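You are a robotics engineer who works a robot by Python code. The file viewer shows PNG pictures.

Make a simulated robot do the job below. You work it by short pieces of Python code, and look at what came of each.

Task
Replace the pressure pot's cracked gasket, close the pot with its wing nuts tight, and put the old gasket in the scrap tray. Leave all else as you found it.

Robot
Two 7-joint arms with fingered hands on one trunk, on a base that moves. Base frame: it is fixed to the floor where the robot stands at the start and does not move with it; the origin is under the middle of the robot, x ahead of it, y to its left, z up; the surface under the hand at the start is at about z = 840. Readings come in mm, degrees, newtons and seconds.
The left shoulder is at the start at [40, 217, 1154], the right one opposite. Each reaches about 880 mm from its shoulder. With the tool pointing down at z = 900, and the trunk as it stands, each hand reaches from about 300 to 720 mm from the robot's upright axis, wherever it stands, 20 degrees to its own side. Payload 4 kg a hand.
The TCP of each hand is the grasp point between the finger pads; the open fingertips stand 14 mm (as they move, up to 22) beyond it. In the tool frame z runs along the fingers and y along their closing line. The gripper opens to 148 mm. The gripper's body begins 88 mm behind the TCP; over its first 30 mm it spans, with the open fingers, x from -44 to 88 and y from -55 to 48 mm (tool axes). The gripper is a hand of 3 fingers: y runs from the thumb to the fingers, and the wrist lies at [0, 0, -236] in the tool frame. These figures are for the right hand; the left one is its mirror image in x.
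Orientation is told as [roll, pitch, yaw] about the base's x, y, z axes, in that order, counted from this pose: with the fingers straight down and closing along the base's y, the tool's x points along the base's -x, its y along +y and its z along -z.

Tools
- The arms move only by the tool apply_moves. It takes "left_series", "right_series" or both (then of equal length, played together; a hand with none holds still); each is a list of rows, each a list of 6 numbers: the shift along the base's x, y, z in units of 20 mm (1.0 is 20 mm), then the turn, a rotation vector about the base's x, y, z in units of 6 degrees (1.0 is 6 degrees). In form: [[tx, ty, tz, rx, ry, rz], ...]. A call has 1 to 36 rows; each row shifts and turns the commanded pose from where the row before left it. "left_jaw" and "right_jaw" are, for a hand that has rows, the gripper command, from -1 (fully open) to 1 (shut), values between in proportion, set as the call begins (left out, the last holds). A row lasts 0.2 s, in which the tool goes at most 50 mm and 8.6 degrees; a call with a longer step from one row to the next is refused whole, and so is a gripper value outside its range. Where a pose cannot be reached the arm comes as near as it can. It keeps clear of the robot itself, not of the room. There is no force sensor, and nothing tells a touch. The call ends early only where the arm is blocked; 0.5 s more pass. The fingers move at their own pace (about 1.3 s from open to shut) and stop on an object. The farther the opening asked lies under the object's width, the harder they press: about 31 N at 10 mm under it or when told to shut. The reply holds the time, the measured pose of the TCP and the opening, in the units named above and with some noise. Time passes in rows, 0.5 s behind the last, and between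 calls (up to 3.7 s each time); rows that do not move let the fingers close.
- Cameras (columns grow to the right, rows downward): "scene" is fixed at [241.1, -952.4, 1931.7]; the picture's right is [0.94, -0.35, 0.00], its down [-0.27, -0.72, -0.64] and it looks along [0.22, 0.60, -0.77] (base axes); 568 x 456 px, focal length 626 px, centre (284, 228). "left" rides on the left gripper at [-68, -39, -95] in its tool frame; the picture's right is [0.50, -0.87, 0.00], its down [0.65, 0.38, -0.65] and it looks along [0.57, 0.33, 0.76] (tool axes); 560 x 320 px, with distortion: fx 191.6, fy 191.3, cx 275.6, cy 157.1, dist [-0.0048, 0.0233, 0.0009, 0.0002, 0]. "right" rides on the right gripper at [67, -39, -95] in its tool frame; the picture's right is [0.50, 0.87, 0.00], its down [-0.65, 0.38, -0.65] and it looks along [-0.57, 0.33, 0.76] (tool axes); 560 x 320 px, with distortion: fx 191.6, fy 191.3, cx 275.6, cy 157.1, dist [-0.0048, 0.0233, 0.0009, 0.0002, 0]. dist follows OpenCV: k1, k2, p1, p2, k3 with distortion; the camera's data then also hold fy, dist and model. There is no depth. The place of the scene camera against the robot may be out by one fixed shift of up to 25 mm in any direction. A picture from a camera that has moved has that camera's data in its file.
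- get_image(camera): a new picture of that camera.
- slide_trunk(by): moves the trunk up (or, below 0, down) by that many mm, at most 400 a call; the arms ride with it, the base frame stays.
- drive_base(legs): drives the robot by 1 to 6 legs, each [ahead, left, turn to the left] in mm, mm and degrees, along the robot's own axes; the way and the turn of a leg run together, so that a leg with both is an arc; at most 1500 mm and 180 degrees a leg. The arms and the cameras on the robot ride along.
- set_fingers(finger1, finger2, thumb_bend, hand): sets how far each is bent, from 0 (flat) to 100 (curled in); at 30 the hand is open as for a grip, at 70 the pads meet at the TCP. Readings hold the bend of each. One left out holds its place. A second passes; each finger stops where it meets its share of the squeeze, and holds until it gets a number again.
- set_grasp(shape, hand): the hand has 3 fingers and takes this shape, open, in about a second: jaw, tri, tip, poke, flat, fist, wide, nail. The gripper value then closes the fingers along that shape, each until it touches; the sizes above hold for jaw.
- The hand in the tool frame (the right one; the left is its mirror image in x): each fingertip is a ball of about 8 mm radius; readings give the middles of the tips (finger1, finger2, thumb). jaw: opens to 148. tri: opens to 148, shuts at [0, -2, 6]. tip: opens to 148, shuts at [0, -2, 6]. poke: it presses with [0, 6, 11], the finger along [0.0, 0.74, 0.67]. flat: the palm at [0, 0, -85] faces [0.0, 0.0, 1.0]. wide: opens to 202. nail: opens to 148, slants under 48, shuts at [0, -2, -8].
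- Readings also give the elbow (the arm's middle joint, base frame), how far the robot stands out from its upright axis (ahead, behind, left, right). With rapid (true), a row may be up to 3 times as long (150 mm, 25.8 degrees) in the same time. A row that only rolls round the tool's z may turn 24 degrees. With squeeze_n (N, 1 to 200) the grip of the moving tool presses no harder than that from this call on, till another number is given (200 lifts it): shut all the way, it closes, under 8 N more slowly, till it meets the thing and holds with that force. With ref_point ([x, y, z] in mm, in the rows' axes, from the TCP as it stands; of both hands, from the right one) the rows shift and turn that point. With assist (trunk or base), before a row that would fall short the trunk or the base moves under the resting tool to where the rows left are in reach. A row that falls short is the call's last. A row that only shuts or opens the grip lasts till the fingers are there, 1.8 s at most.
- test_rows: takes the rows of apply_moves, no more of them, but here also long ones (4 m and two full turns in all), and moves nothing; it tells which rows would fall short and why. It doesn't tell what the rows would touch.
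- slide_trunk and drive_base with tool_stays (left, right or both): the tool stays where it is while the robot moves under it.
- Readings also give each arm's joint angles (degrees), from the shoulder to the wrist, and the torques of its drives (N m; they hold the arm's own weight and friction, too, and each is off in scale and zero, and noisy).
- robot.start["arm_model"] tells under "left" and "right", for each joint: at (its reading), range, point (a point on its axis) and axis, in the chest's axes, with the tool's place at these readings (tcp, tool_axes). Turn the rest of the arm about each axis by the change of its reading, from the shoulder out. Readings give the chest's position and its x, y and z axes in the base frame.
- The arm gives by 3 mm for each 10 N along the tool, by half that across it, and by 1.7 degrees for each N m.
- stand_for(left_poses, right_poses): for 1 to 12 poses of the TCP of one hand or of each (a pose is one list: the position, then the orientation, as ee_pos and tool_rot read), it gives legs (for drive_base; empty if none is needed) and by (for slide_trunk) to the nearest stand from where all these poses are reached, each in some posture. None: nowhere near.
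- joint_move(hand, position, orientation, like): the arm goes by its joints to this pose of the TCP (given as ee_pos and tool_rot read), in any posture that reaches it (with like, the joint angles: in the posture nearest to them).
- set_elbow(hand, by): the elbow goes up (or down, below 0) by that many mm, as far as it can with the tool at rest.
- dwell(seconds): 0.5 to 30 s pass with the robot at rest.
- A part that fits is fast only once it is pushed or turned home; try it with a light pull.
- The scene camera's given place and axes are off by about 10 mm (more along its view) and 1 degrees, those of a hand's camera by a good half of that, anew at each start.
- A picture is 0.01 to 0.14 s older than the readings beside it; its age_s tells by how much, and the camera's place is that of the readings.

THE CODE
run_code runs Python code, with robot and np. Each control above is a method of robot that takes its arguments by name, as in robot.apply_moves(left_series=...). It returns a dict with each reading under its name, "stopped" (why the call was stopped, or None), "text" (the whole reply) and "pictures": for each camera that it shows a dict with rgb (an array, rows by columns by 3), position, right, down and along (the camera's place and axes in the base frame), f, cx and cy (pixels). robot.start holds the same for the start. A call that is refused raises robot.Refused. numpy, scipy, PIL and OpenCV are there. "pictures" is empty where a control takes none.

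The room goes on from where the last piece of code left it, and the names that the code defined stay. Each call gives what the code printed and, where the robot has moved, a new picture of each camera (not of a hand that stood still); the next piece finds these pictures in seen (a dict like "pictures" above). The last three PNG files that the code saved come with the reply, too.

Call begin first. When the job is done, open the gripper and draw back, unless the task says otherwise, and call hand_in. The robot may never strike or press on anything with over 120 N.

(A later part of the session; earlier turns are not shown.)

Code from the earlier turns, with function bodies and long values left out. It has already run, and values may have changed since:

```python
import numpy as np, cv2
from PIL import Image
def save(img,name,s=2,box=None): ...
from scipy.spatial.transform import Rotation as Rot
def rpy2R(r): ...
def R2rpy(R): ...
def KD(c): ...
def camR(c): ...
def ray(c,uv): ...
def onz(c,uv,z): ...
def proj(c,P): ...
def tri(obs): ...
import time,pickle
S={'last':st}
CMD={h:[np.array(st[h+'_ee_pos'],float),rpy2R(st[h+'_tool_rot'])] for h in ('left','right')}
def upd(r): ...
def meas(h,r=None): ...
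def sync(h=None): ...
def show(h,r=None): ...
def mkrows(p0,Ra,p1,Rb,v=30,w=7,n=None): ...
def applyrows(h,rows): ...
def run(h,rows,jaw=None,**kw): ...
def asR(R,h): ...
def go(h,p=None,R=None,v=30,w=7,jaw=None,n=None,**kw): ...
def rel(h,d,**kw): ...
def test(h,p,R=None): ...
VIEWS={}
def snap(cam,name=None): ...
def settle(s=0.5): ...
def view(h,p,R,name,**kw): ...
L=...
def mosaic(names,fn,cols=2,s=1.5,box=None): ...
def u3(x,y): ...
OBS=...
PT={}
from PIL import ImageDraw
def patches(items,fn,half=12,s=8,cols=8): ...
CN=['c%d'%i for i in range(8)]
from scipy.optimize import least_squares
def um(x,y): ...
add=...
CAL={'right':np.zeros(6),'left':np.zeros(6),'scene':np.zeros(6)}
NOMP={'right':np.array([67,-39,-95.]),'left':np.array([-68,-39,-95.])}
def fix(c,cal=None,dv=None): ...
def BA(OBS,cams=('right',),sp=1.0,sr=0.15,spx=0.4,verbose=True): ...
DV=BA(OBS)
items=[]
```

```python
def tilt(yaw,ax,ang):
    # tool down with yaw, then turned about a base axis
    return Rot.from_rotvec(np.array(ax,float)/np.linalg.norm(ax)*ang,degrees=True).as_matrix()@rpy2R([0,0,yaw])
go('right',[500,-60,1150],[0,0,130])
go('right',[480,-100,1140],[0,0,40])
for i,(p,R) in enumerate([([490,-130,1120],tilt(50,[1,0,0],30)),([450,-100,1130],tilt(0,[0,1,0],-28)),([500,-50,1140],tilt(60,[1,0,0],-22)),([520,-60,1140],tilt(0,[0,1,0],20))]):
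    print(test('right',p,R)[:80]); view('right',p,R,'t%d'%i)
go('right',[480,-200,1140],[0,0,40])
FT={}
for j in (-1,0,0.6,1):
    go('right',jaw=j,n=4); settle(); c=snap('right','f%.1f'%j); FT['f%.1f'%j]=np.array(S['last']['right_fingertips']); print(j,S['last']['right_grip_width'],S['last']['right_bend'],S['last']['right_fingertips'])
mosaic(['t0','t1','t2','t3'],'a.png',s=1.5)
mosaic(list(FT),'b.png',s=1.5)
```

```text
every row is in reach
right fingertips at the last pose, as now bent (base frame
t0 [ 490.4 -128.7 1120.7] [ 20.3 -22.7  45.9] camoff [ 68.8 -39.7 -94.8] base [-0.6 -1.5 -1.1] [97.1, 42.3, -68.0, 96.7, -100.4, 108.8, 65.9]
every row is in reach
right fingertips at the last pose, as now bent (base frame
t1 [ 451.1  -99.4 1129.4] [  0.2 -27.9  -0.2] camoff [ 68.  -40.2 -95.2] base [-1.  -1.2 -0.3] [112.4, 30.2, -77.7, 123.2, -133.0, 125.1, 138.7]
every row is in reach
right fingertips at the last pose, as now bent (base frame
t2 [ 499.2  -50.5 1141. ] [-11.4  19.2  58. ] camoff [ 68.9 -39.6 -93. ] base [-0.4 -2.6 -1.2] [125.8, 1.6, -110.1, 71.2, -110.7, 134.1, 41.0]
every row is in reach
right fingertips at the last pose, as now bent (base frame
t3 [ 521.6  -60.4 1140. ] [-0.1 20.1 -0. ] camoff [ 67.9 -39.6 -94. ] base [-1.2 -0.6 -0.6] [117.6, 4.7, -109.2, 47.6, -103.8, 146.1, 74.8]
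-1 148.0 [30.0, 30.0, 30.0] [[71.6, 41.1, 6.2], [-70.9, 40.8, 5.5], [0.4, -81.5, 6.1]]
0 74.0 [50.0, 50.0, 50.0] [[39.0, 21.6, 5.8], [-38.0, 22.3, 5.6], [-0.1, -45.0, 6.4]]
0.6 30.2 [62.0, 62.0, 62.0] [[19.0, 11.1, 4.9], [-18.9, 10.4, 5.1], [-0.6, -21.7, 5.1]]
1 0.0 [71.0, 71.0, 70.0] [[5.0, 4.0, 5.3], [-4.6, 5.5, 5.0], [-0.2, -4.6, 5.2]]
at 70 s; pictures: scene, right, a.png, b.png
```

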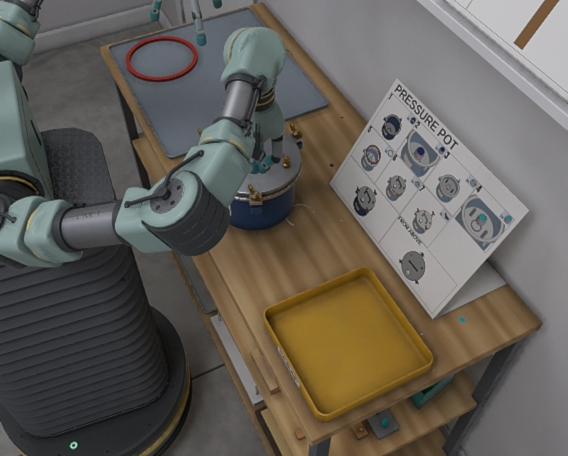

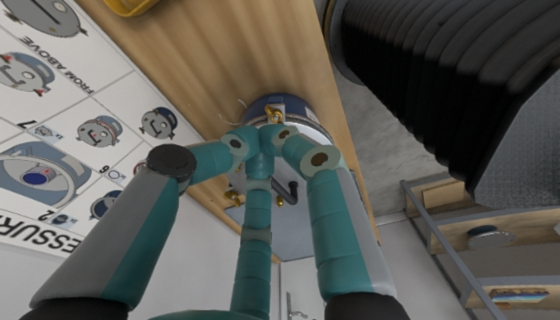

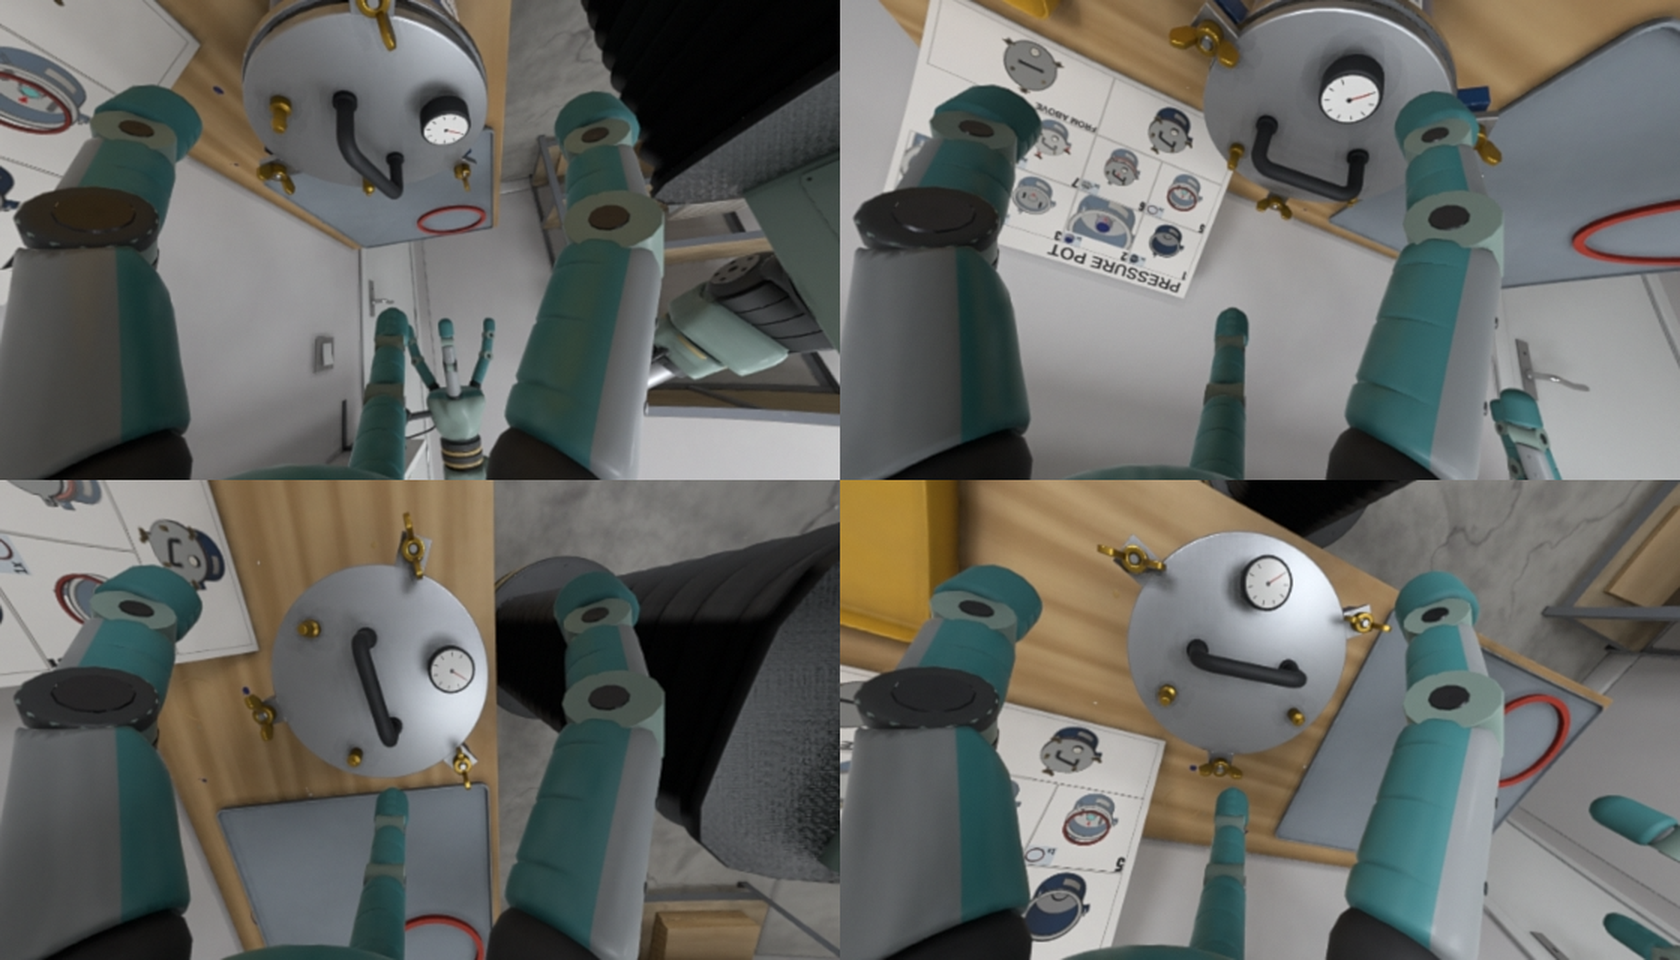

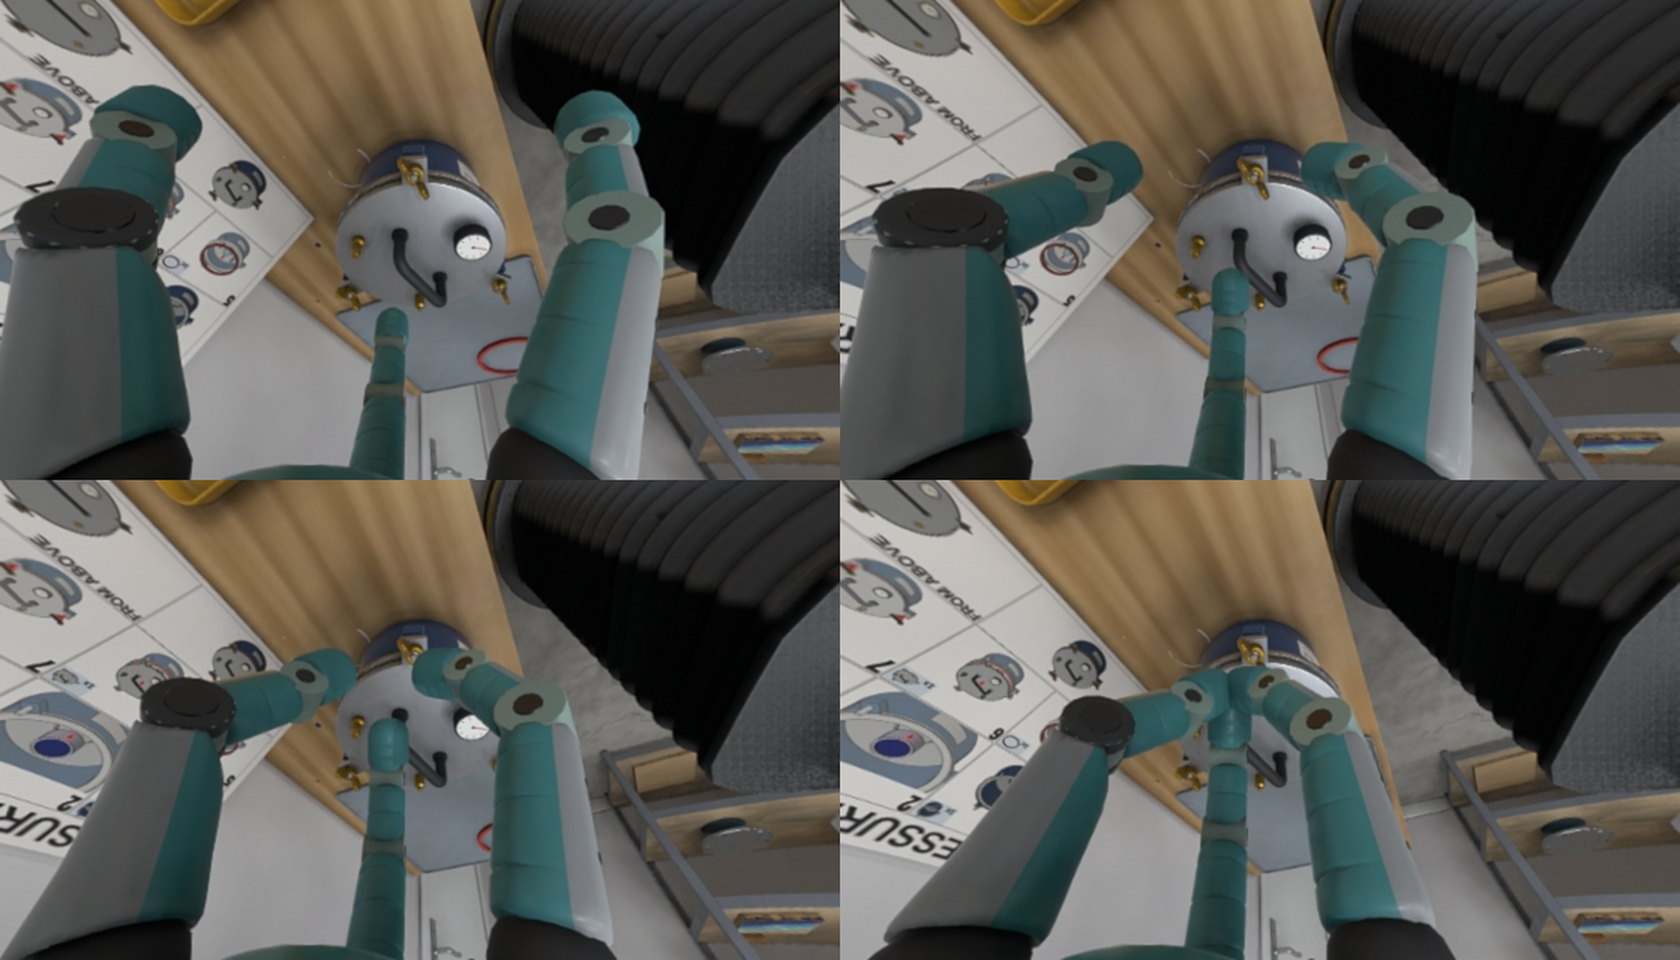

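```python
add={'A':{'t0':(373,6),'t1':(1210,43),'t2':(412,550),'t3':(1133,559)},
'B':{'t0':(276,174),'t1':(1274,206),'t2':(260,715),'t3':(1220,769)},
'C':{'t2':(461,765),'t3':(1363,623)},
'G':{'t0':(445,130),'t1':(1349,100),'t2':(452,671),'t3':(1267,583)},
'dot':{'t0':(218,90),'t2':(245,690),'t3':(1193,768)}}
for k in add:
    for n,xy in add[k].items(): OBS[k][n]=um(*xy)
OBS['G']['f-1.0']=um(473,247); OBS['dot']['f-1.0']=um(317,245)
del OBS['A']['c3']
# sub-pixel refinement of dark marks
def darkc(c,uv,r=2.5,blue=False):
    g=c['rgb'].astype(float)[...,0]
    uv=np.array(uv,float)
    for it in range(4):
        ys,xs=np.mgrid[int(uv[1])-7:int(uv[1])+8,int(uv[0])-7:int(uv[0])+8]
        p=g[ys,xs]; m=np.hypot(xs-uv[0],ys-uv[1])<r
        lo=p[m].min(); hi=np.median(p[np.hypot(xs-uv[0],ys-uv[1])<r+2.5])
        w=np.clip((lo+0.6*(hi-lo))-p,0,None)*m
        uv=np.array([(w*xs).sum(),(w*ys).sum()])/w.sum()
    return tuple(uv)
for n in OBS['G']: OBS['G'][n]=darkc(VIEWS[n],OBS['G'][n])
for n in OBS['dot']: OBS['dot'][n]=darkc(VIEWS[n],OBS['dot'][n],4.5)
DV=BA(OBS)
def overlay(c,pts,fn,s=3,box=None,lines=(),balls=(),raw=False):
    cf=c if raw else fix(c)
    box=box or (0,0,c['rgb'].shape[1],c['rgb'].shape[0])
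    im=Image.fromarray(c['rgb']).crop(box); im=im.resize((int(im.width*s),int(im.height*s)),Image.BICUBIC); d=ImageDraw.Draw(im)
    T=lambda uv:((uv[0]-box[0]+.5)*s-.5,(uv[1]-box[1]+.5)*s-.5)
    for P in pts:
        x,y=T(proj(cf,P)[0]); d.line([(x-5,y),(x+5,y)],fill=(255,0,255)); d.line([(x,y-5),(x,y+5)],fill=(255,0,255))
    for L in lines: d.line([T(u) for u in proj(cf,L)],fill=(0,255,0))
    for P,r in balls:
        v=P-cf['position']; D=np.linalg.norm(v); v/=D; a=np.cross(v,[.3,.2,1]); a/=np.linalg.norm(a); b=np.cross(v,a)
        t=np.linspace(0,2*np.pi,40)[:,None]; d.line([T(u) for u in proj(cf,P+r*(a*np.cos(t)+b*np.sin(t)))],fill=(255,255,0))
    if fn: im.save(fn)
    return im
def circ(C,r,n=73,R=np.eye(3)):
    t=np.linspace(0,2*np.pi,n); return np.array(C)+np.c_[r*np.cos(t),r*np.sin(t),0*t]@R.T
def toolpose(c):
    # tool pose that goes with the camera's given place
    Rc=camR(c); R=Rc@CAMT[c['cam']].T; return np.array(c['position'])-R@NOMP[c['cam']],R
CAMT={'right':Rot.from_matrix([VIEWS[n]['tR'].T@camR(VIEWS[n]) for n in VIEWS if VIEWS[n]['cam']=='right']).mean().as_matrix()}
print(np.round(CAMT['right'],4).tolist(), np.mean([(c['position']-c['tp'])@c['tR'] for c in VIEWS.values() if c['cam']=='right'],0))
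ims=[]
for n in FT:
    c=VIEWS[n]; p,R=toolpose(c)
    ims.append(np.array(overlay(c,[p],None,2,(60,40,460,260),balls=[(p+R@t,8) for t in FT[n]])))
mosaic(ims,'a.png',s=1)
```

```text
right [11.72, 1.95, -3.29, -0.27, 0.52, -0.05] sd [1.01, 1.43, 1.93, 0.18, 0.21, 0.21]
A [ 486.7 -140.3  993.8] sd [0.6 0.6 1.9]
B [634.2   4.9 993.2] sd [0.9 0.9 2. ]
C [434.9  59.6 994.5] sd [0.9 0.9 2. ]
G [ 452.4  -42.4 1008. ] sd [0.6 0.5 1.9]
dot [735.5  17.  839.7] sd [1.8 1.4 2.9]
rms 0.4387644394771944 worst [(('A', 't0'), [0.0, -2.9]), (('B', 't0'), [0.8, 1.1]), (('B', 'c1'), [-0.7, 1.0]), (('A', 'c6'), [-1.0, -0.7]), (('B', 't2'), [1.2, 0.5]), (('A', 't1'), [-1.5, 0.0])]
[[0.4999, -0.655, -0.5666], [0.8661, 0.3782, 0.3269], [0.0002, -0.6542, 0.7564]] [ 67.9 -39.4 -94.3]
at 70 s; pictures: a.png
```

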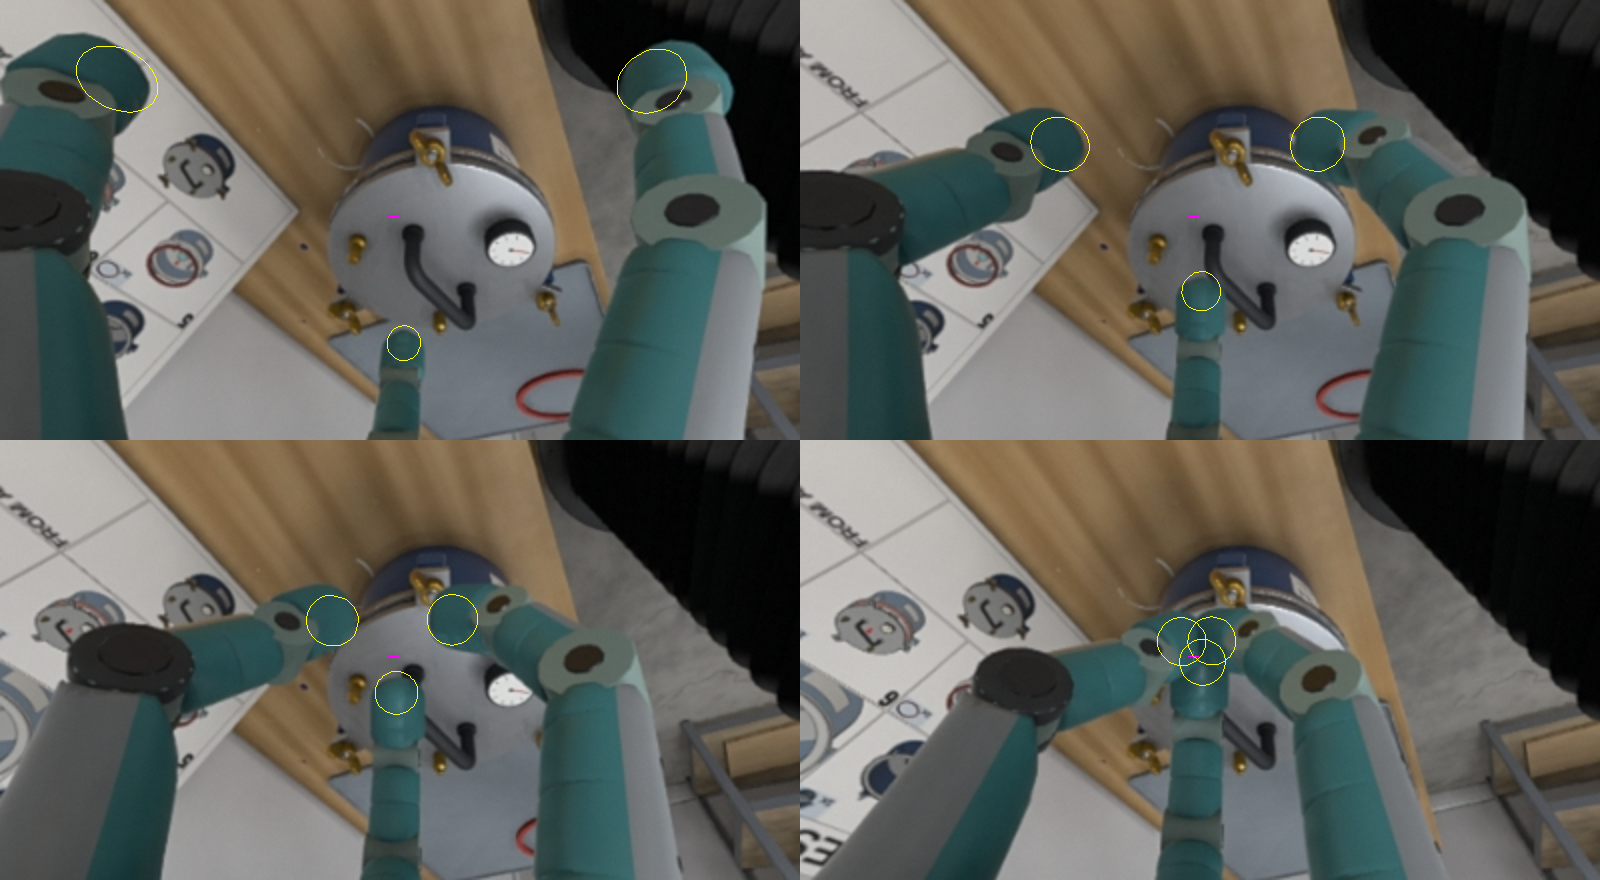

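```python
NOMP['right']=np.array([67.5,-39.2,-94.6])
go('right',jaw=-1,n=2)
A=PT['A'].copy(); PC=(PT['A']+PT['B']+PT['C'])/3; print(PC)
view('right',[A[0],A[1]-15,1070],[0,0,75],'n1')
view('right',[A[0],A[1]-25,1035],[0,0,-15],'n2')
def zoomat(c,P,fn=None,half=45,s=10,**kw):
    u,v=proj(fix(c),P)[0]; return overlay(c,kw.pop('pts',[]),fn,s,(int(u-half),int(v-half),int(u-half)+2*half,int(v-half)+2*half),**kw)
ims=[]
for n in ['n1','n2','r5','r6']:
    ims.append(np.array(zoomat(VIEWS[n],A,half=40,s=10,pts=[A],lines=[circ(A-[0,0,2],9),circ(A-[0,0,16],9),np.array([A,A-[0,0,40]])])))
mosaic(ims,'a.png',s=1)
```

```text
[518.6 -25.2 993.8]
n1 [ 486.5 -157.4 1068.9] [ 0.1 -0.1 75.1] camoff [ 66.8 -37.9 -95.8] base [-1.   0.5  0.8] [113.5, 33.6, -96.4, 98.2, -107.9, 114.8, 41.0]
n2 [ 486.4 -166.9 1035.6] [  0.1   0.3 -15. ] camoff [ 69.1 -38.  -93.3] base [-1.8  1.5 -1.7] [103.8, 35.9, -88.0, 101.1, -118.4, 120.7, 130.0]
at 77 s; pictures: scene, right, a.png
```

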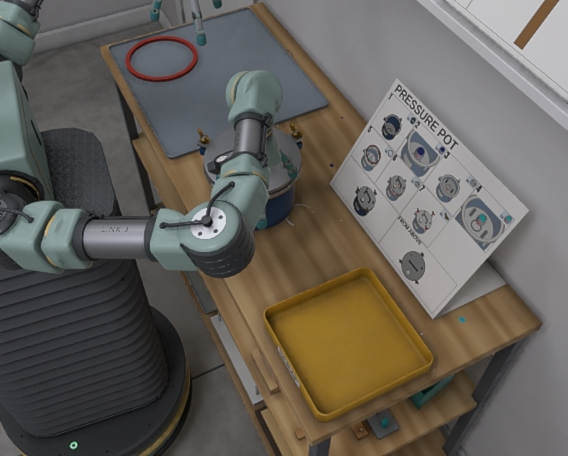

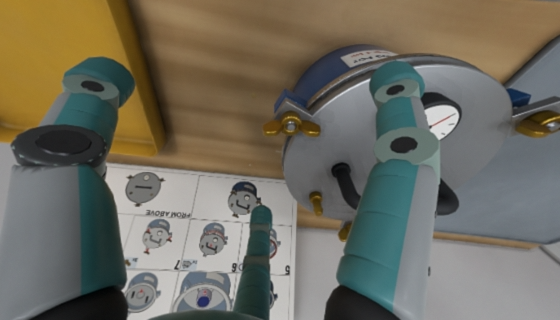

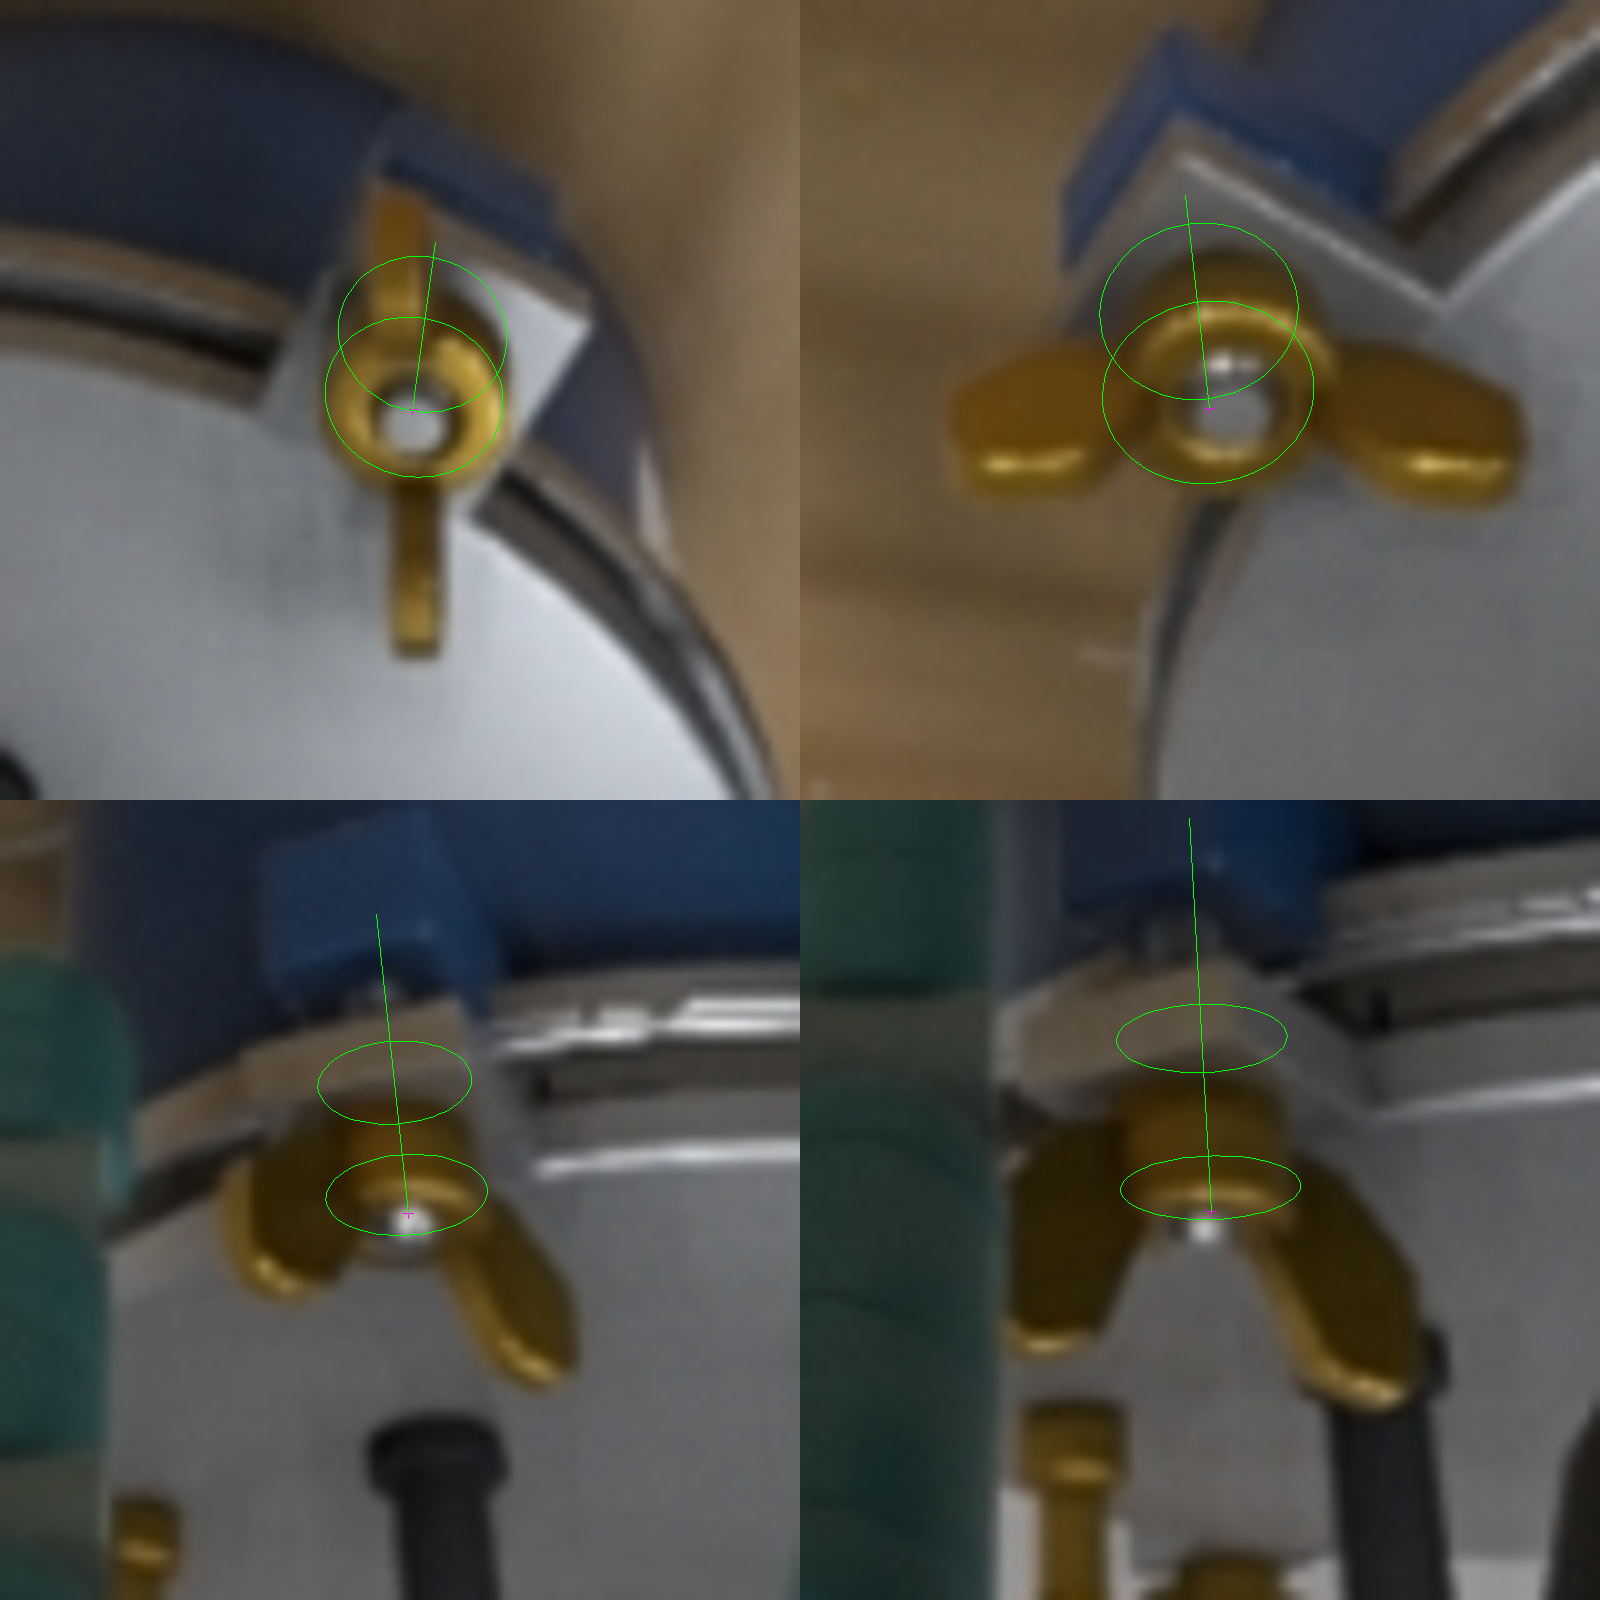

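```python
def zuv(n,x,y,P=A,half=40,s=10):
    u,v=proj(fix(VIEWS[n]),P)[0]; return ((x%800+.5)/s-.5+int(u-half),(y%800+.5)/s-.5+int(v-half))
for n,xy in dict(n1=(412,426),n2=(1233,412)).items(): OBS['A'][n]=zuv(n,*xy)
F=lambda n:fix(VIEWS[n])
w1=tri([(F('n1'),zuv('n1',416,630)),(F('n2'),zuv('n2',1490,470)),(F('r5'),zuv('r5',540,1370)),(F('r6'),zuv('r6',1370,1392))])
w2=tri([(F('n1'),zuv('n1',397,240)),(F('n2'),zuv('n2',1000,465)),(F('r5'),zuv('r5',265,1275)),(F('r6'),zuv('r6',1040,1343))])
print(w1,w2,np.degrees(np.arctan2(*(w1[0]-w2[0])[[1,0]])))
print('ear corner',tri([(F('n1'),zuv('n1',588,325)),(F('n2'),zuv('n2',1182,158))]),tri([(F('n1'),zuv('n1',462,518)),(F('n2'),zuv('n2',1445,308)),(F('r5'),zuv('r5',540,1170)),(F('r6'),zuv('r6',1375,1115))]))
# handle posts, fittings
print('post1',tri([(F('t2'),um(364,637)),(F('t3'),um(1198,650)),(F('c4'),um(404,1150)),(F('c6'),um(441,1622))]))
print('post2',tri([(F('t2'),um(393,726)),(F('t3'),um(1288,670)),(F('c6'),um(346,1601)),(F('c2'),um(470,663))]))
print('fit1',tri([(F('t2'),um(304,630)),(F('t3'),um(1162,698)),(F('c6'),um(484,1597))]))
print('fit2',tri([(F('t2'),um(354,763)),(F('t3'),um(1299,721)),(F('c6'),um(323,1553))]))
WING=np.array([(9,-8),(15,-6),(22,1),(24.5,8),(22,13),(16,12.5),(9,1)])
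def nutlines(P,psi,Rn=np.eye(3)):
    # P: middle of the hub's top face
    d=np.array([np.cos(np.radians(psi)),np.sin(np.radians(psi)),0]); z=np.array([0,0,1.])
    L=[circ([0,0,0],9,25),circ([0,0,-11],9,25)]+[s*WING[:,:1]*d+WING[:,1:]*z for s in (1,-1)]
    return [np.array(P)+l@Rn.T for l in L]
ims=[]
for n in ['n1','n2','r5','r6']:
    ims.append(np.array(zoomat(VIEWS[n],A,half=40,s=7,lines=nutlines(A+[0,0,1],105))))
mosaic(ims,'a.png',s=1)
ims=[np.array(overlay(VIEWS[n],[],None,3,(150,0,430,240),lines=[circ([PC[0],PC[1],984],103)])) for n in ['t2','t3','c4','c6']]
mosaic(ims,'b.png',s=1)
```

```text
(array([ 482. , -122. , 1005.9]), array([0.4, 3.2, 1.1, 2.2])) (array([ 491.2, -159.7, 1005.7]), array([2.9, 2.8, 1.3, 1.4])) 103.70694034719351
ear corner (array([ 470.7, -147.6,  981.7]), array([0.6, 0.6])) (array([ 478.5, -122.2,  983.3]), array([0.7, 1.5, 0.7, 0.9]))
post1 (array([530.4, -69.6, 984.5]), array([0.9, 1.7, 1.6, 1.1]))
post2 (array([507.2,  18.2, 987.3]), array([1.7, 1.2, 0.6, 0.5]))
fit1 (array([ 579.1,  -78.9, 1005.9]), array([1.8, 1.4, 0.4]))
fit2 (array([ 545.6,   49.5, 1005.3]), array([1.5, 1.2, 0.5]))
at 77 s; pictures: a.png, b.png
```

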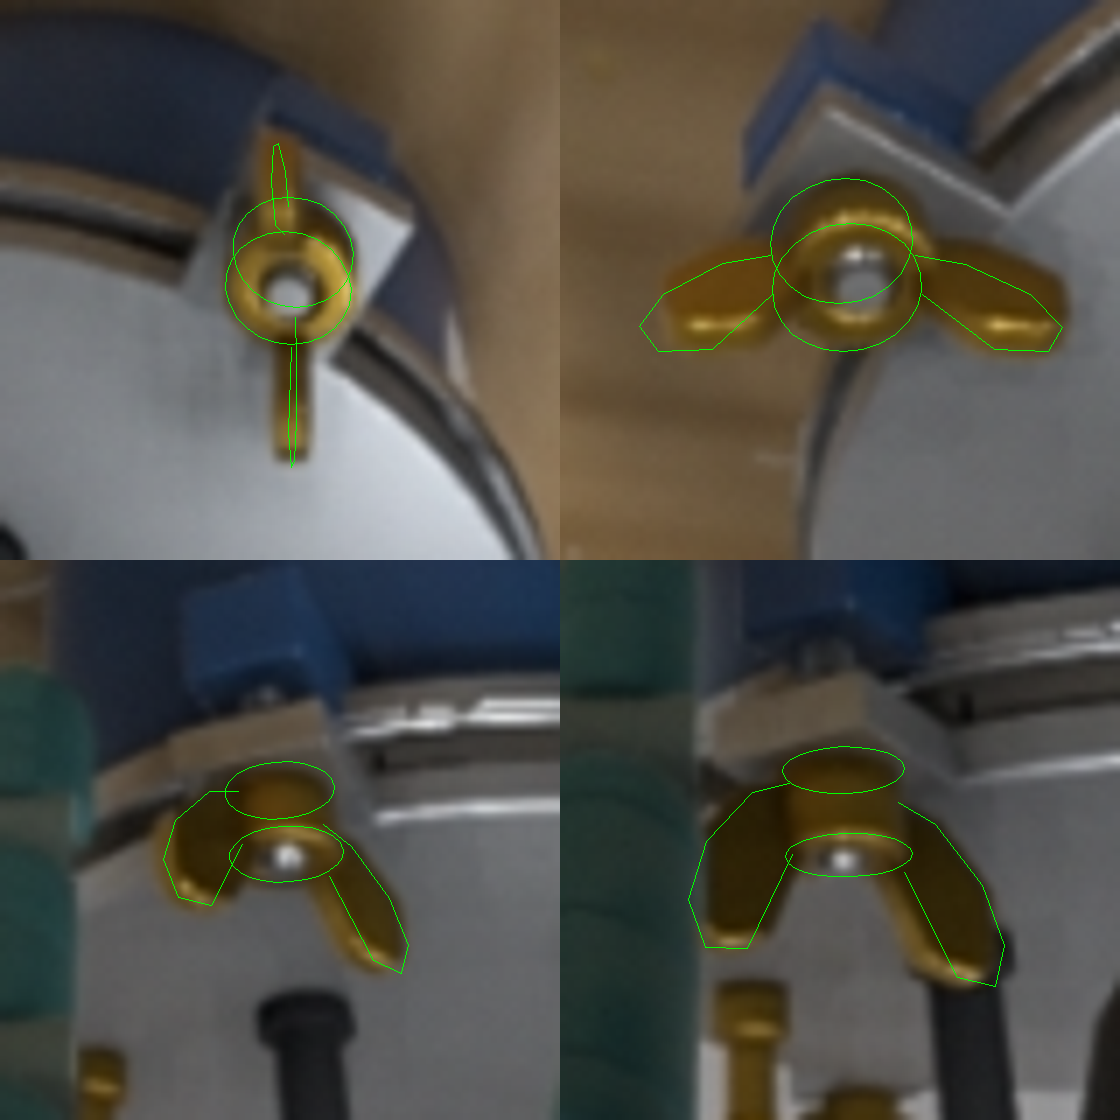

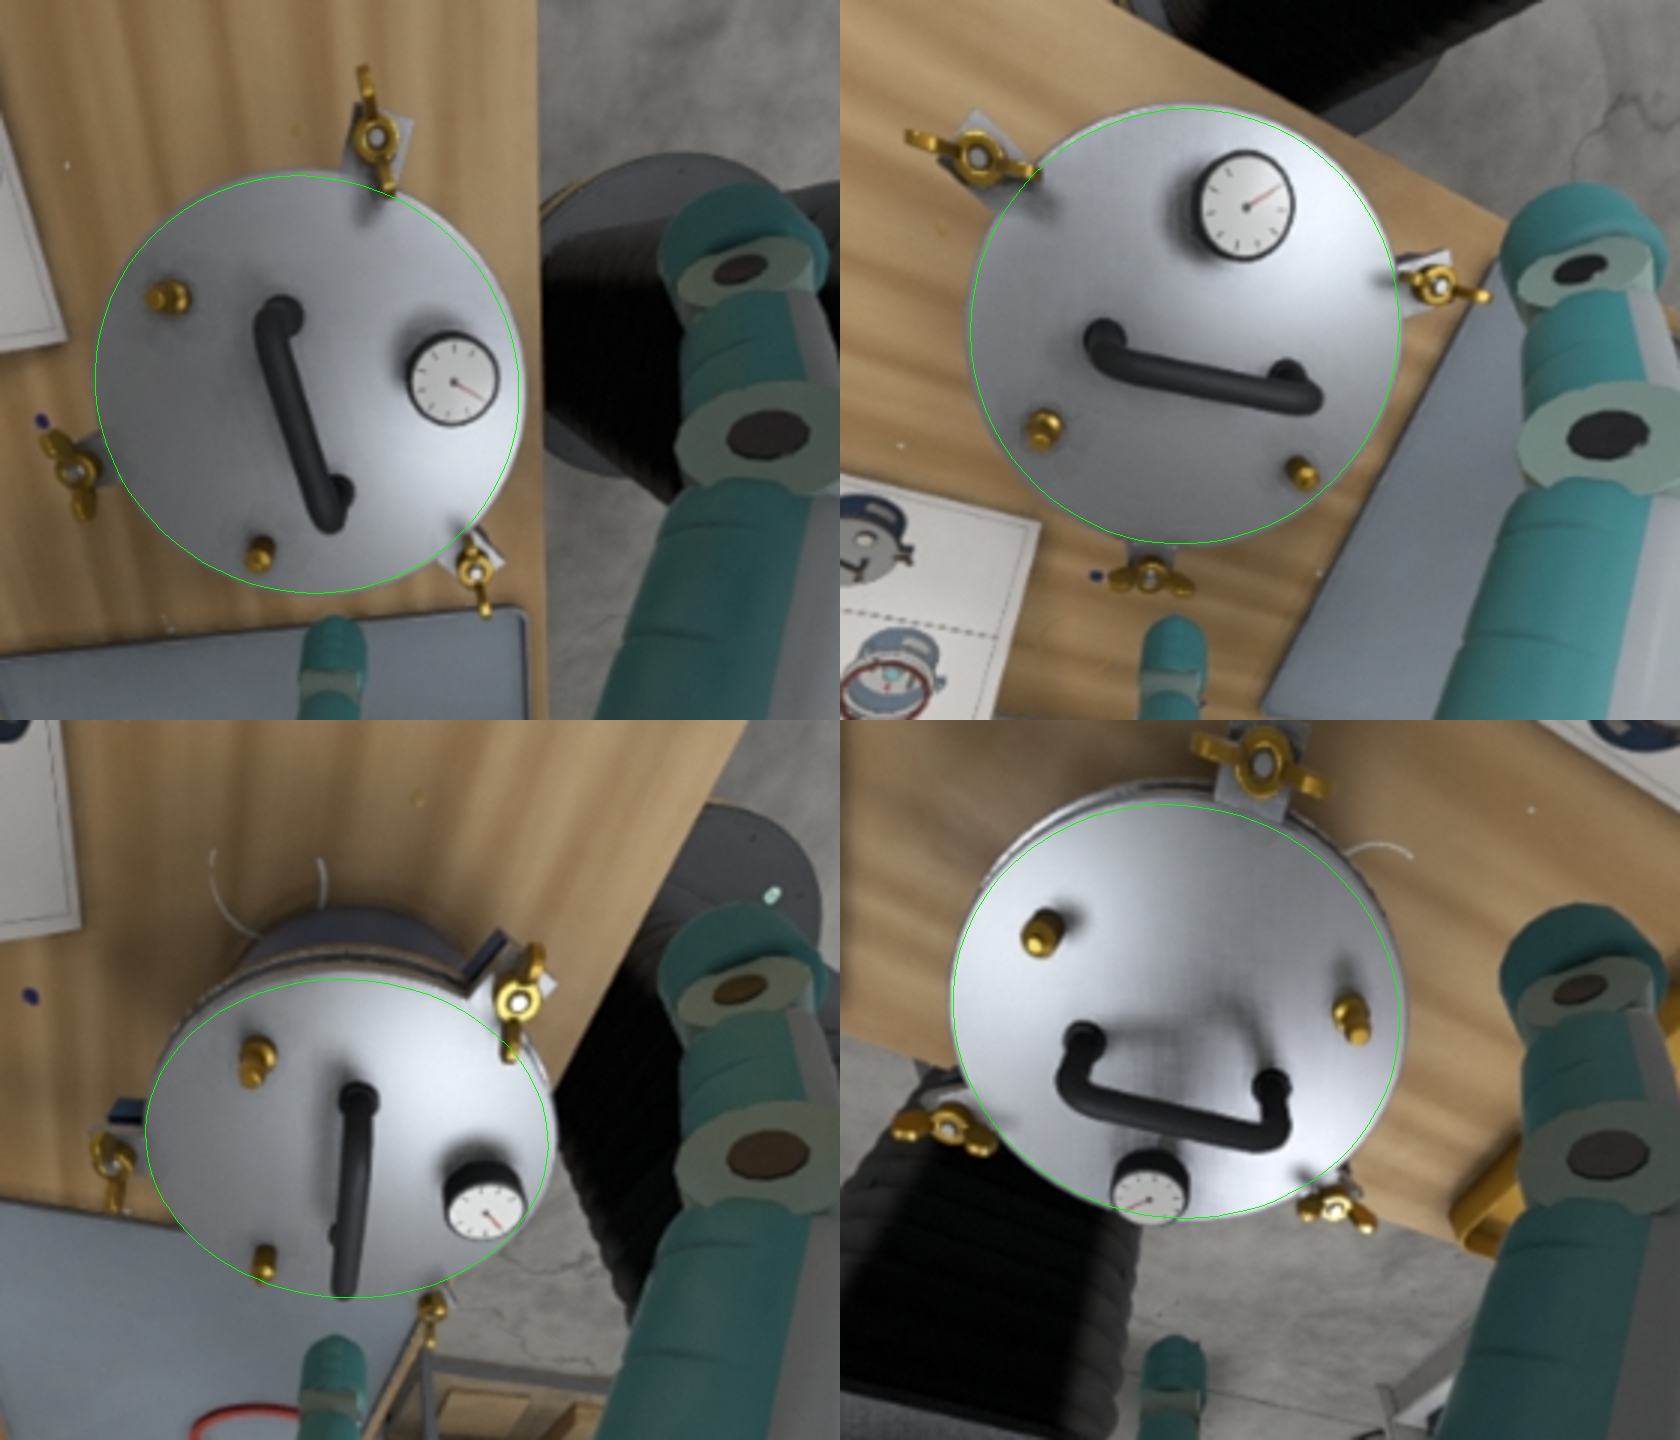

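```python
DV=BA(OBS,verbose=False); A=PT['A'].copy(); print(PT)
def jawr(r): return float(np.clip(1-2*(2*(r-8))/148,-1,1))   # gripper value for a fingertip radius
def roll(h,dyaw,dz=0,step=22,n=None,jaw=None,**kw):
    n=n or max(1,int(np.ceil(abs(dyaw)/(step if dz==0 else 8.4))))
    return run(h,[[0,0,dz/n/20,0,0,dyaw/n/6]]*n,jaw,**kw)
def tq(h): return np.array(S['last'][h+'_joint torques'])
def full(h):
    r=S['last']; print(h,'t',r['t'],'pos',r[h+'_ee_pos'],'d',np.array(r[h+'_ee_pos'])-CMD[h][0],'rot',r[h+'_tool_rot'],'cmdyaw %.1f'%R2rpy(CMD[h][1])[2],'w',r[h+'_grip_width'],'tips',r[h+'_fingertips'],'q7',r[h+'_joint angles'][6],'tq',r[h+'_joint torques'])
t0=time.time()
go('right',[A[0],A[1],1060],None,jaw=jawr(38))
go('right',[A[0],A[1],1060],[0,0,104.5])
go('right',[A[0],A[1],1025],v=15); settle(); full('right'); c1=snap('right','n3')
go('right',[A[0],A[1],1003],v=6); settle(); full('right'); c2=snap('right','n4')
print(time.time()-t0)
ims=[np.array(zoomat(c,A,half=70,s=5,lines=nutlines(A+[0,0,0.5],104.5))) for c in (c1,c2)]
mosaic(ims,'a.png',s=1)
```

```text
{'A': array([ 486.7, -140. ,  993.9]), 'B': array([633.8,   4.9, 993.5]), 'C': array([435. ,  59.5, 994.8]), 'G': array([ 452.5,  -42.3, 1008.2]), 'dot': array([734.8,  16.9, 840.5])}
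right t 84.3 pos [486.8, -141.3, 1024.6] d [ 0.1 -1.3 -0.4] rot [0.2, -0.1, 104.8] cmdyaw 104.5 w 60.2 tips [[32.9, 19.1, 5.6], [-32.9, 18.8, 5.8], [0.6, -37.1, 5.5]] q7 18.0 tq [15.56, -1.33, 6.74, -1.75, 0.21, 0.17, 0.12]
right t 86.0 pos [485.1, -140.4, 1000.3] d [-1.6 -0.4 -2.7] rot [0.2, -0.1, 104.8] cmdyaw 104.5 w 60.2 tips [[32.9, 19.1, 5.6], [-32.9, 18.8, 5.8], [0.6, -37.1, 5.5]] q7 19.9 tq [15.55, -1.36, 6.85, -1.67, 0.21, 0.16, 0.1]
17.546910047531128
at 86 s; pictures: scene, right, a.png
```

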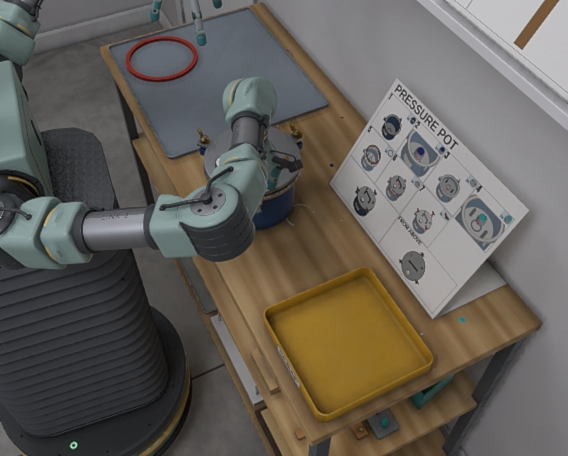

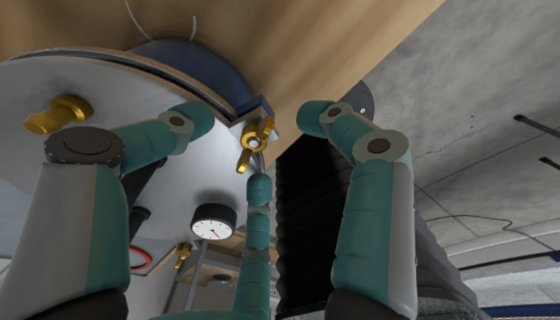

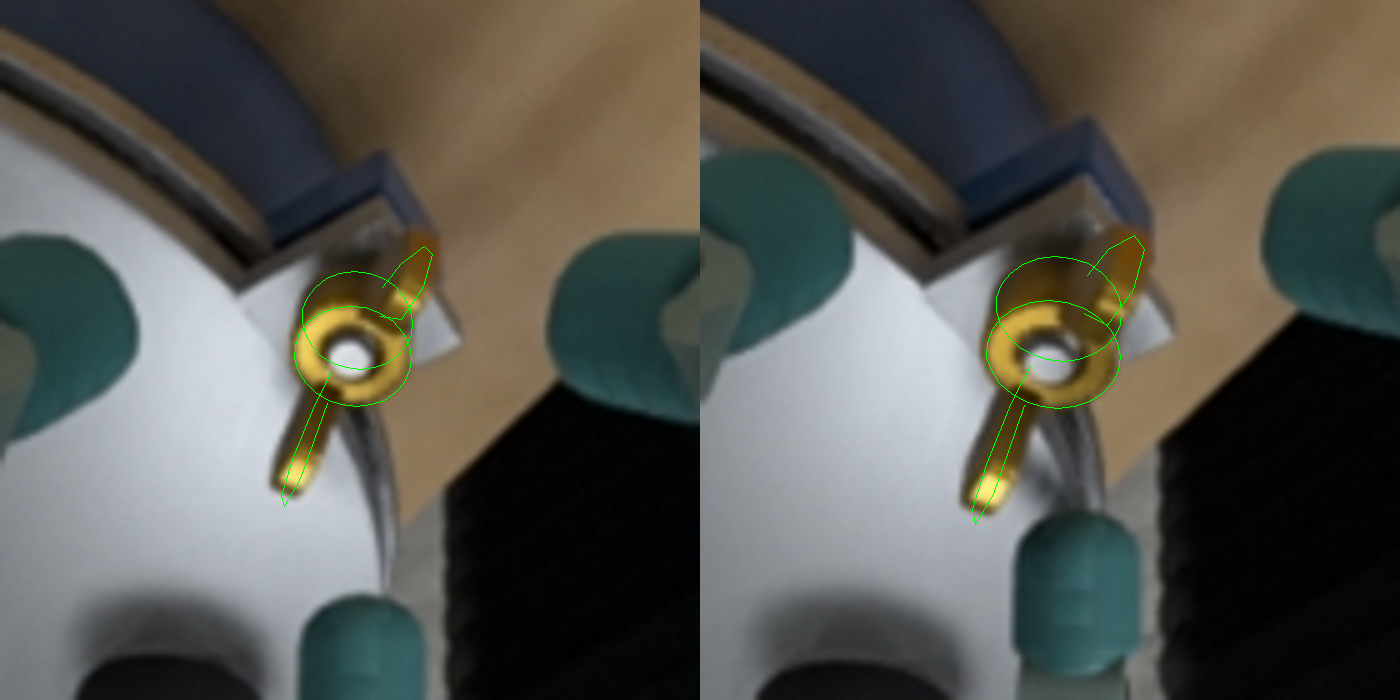

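```python
go('right',[A[0],A[1],999],n=2); settle(); full('right')
go('right',jaw=1,n=1,squeeze_n=15); full('right'); settle(); full('right'); c1=snap('right')
print(S['last']['text'])
zoomat(c1,A,'a.png',half=70,s=6)
```

```text
right t 87.3 pos [485.9, -142.0, 1000.0] d [-0.8 -2.   1. ] rot [0.2, -0.1, 104.8] cmdyaw 104.5 w 60.2 tips [[32.9, 19.1, 5.6], [-32.9, 18.8, 5.8], [0.6, -37.1, 5.5]] q7 20.1 tq [15.49, -1.39, 6.92, -1.58, 0.22, 0.17, 0.11]
right t 90.2 pos [486.3, -140.3, 999.0] d [-0.4 -0.3  0. ] rot [0.2, -0.1, 104.7] cmdyaw 104.5 w 15.8 tips [[10.2, 6.1, 5.8], [-12.7, 7.8, 5.3], [-0.5, -16.2, 6.1]] q7 20.3 tq [16.09, -1.49, 7.89, -1.31, 0.31, 0.01, 0.11]
right t 90.7 pos [486.3, -140.3, 999.0] d [-0.4 -0.3  0. ] rot [0.2, -0.1, 104.7] cmdyaw 104.5 w 15.8 tips [[10.2, 6.1, 5.8], [-12.7, 7.8, 5.3], [-0.5, -16.2, 6.1]] q7 20.3 tq [16.53, -1.98, 7.83, -1.55, 0.32, 0.01, 0.08]
t: 90.7
left_ee_pos: [478.6, 260.3, 1159.9]
left_tool_rot: [-0.1, 0.1, 0.1]
left_grip_width: 147.9
left_shape: jaw
left_bend: [30.0, 30.0, 30.0]
left_fingertips: [[-71.8, 40.9, 5.4], [71.0, 41.0, 6.3], [0.0, -82.0, 5.3]]
left_joint angles: [128.1, 42.4, -103.9, 90.6, -107.7, 127.5, -87.6]
left_joint torques: [13.98, -2.31, 4.64, -1.09, -0.07, 0.05, -0.09]
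left_elbow: [270.3, 440.1, 1326.2]
right_ee_pos: [486.3, -140.3, 999.0]
right_tool_rot: [0.2, -0.1, 104.7]
right_grip_width: 15.8
right_shape: jaw
right_bend: [68.0, 67.0, 65.0]
right_fingertips: [[10.2, 6.1, 5.8], [-12.7, 7.8, 5.3], [-0.5, -16.2, 6.1]]
right_joint angles: [107.0, 32.8, -99.3, 102.5, -109.4, 105.3, 20.3]
right_joint torques: [16.53, -1.98, 7.83, -1.55, 0.32, 0.01, 0.08]
right_elbow: [350.4, -389.5, 1242.8]
trunk travel left (down, up): [-325.0, 181.0]
robot x, y, heading: [0.5, 2.3, 0.0]
stands out: [574.0, 276.0, 516.0, 457.0]
chest position: [5.1, 0.8, 1153.0]
chest axes: [[1.0, 0.0, -0.0048], [0.0, 1.0, -0.0001], [0.0048, 0.0001, 1.0]]
at 91 s; pictures: scene, right, a.png
```

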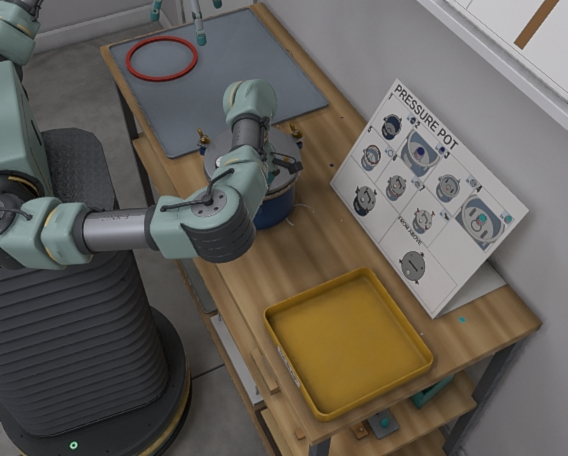

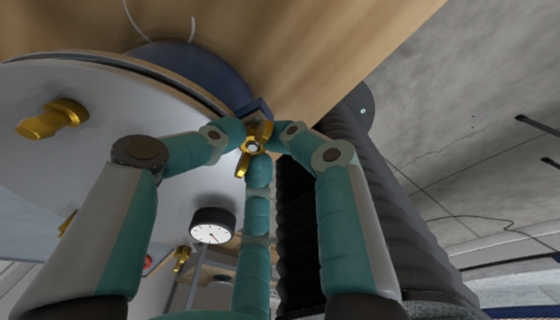

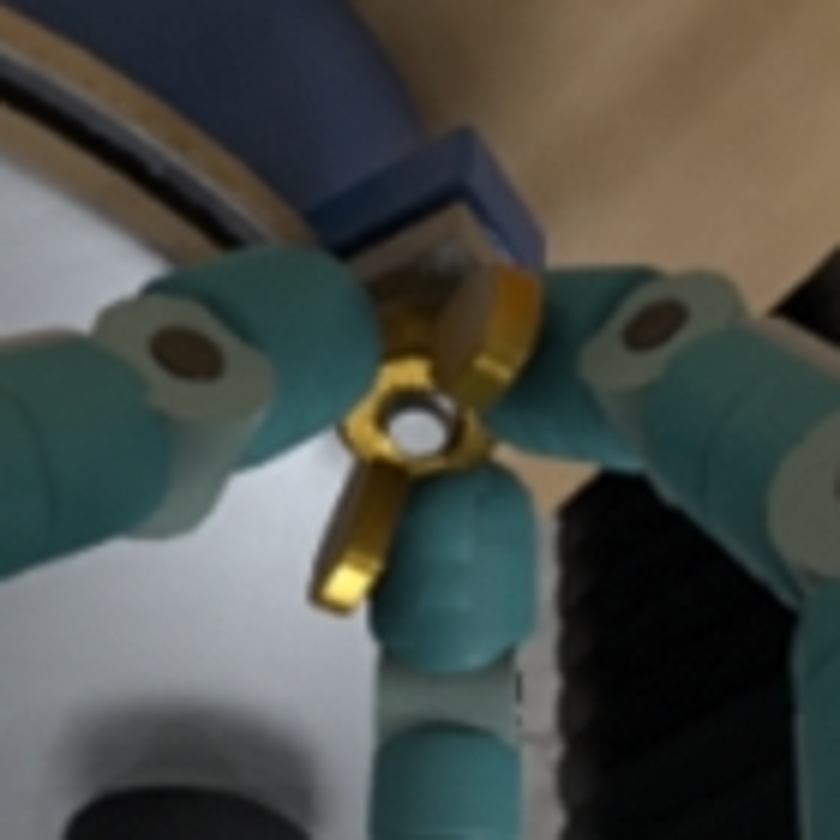

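```python
ims=[]
for i in range(4):
    roll('right',8,n=2,squeeze_n=25); full('right'); c=snap('right')
    ims.append(np.array(zoomat(c,A,half=70,s=5,lines=[circ([PC[0],PC[1],983],105)])))
mosaic(ims,'a.png',s=1)
```

```text
right t 91.8 pos [487.4, -146.4, 998.4] d [ 0.7 -6.4 -0.6] rot [0.3, -0.1, 112.1] cmdyaw 112.5 w 15.2 tips [[4.8, 6.3, 2.3], [-0.8, 8.9, -0.1], [0.4, -15.6, 5.2]] q7 12.5 tq [16.26, -6.53, 9.39, -0.4, 1.48, -0.66, -0.12]
right t 92.8 pos [486.3, -146.8, 999.6] d [-0.4 -6.8  0.6] rot [0.1, 0.0, 119.9] cmdyaw 120.5 w 15.0 tips [[3.9, 7.0, 3.0], [-1.1, 8.8, 1.6], [0.4, -15.6, 5.2]] q7 5.3 tq [15.99, -5.68, 9.44, 0.45, 1.61, -0.82, -0.21]
right t 93.7 pos [489.3, -145.3, 999.0] d [ 2.6 -5.3  0. ] rot [0.1, 0.3, 128.1] cmdyaw 128.5 w 15.0 tips [[3.8, 5.0, 3.3], [-0.8, 8.3, 1.4], [0.4, -15.6, 5.2]] q7 -2.8 tq [15.74, -5.61, 9.31, 0.83, 2.05, -0.46, -0.14]
right t 94.7 pos [490.0, -146.0, 998.8] d [ 3.3 -6.  -0.2] rot [0.2, 0.3, 136.1] cmdyaw 136.5 w 14.9 tips [[5.2, 3.8, 3.2], [-0.4, 9.0, 0.2], [0.4, -15.6, 5.2]] q7 -10.8 tq [15.27, -6.2, 8.81, 1.14, 2.52, 0.32, 0.02]
at 95 s; pictures: scene, right, a.png
```

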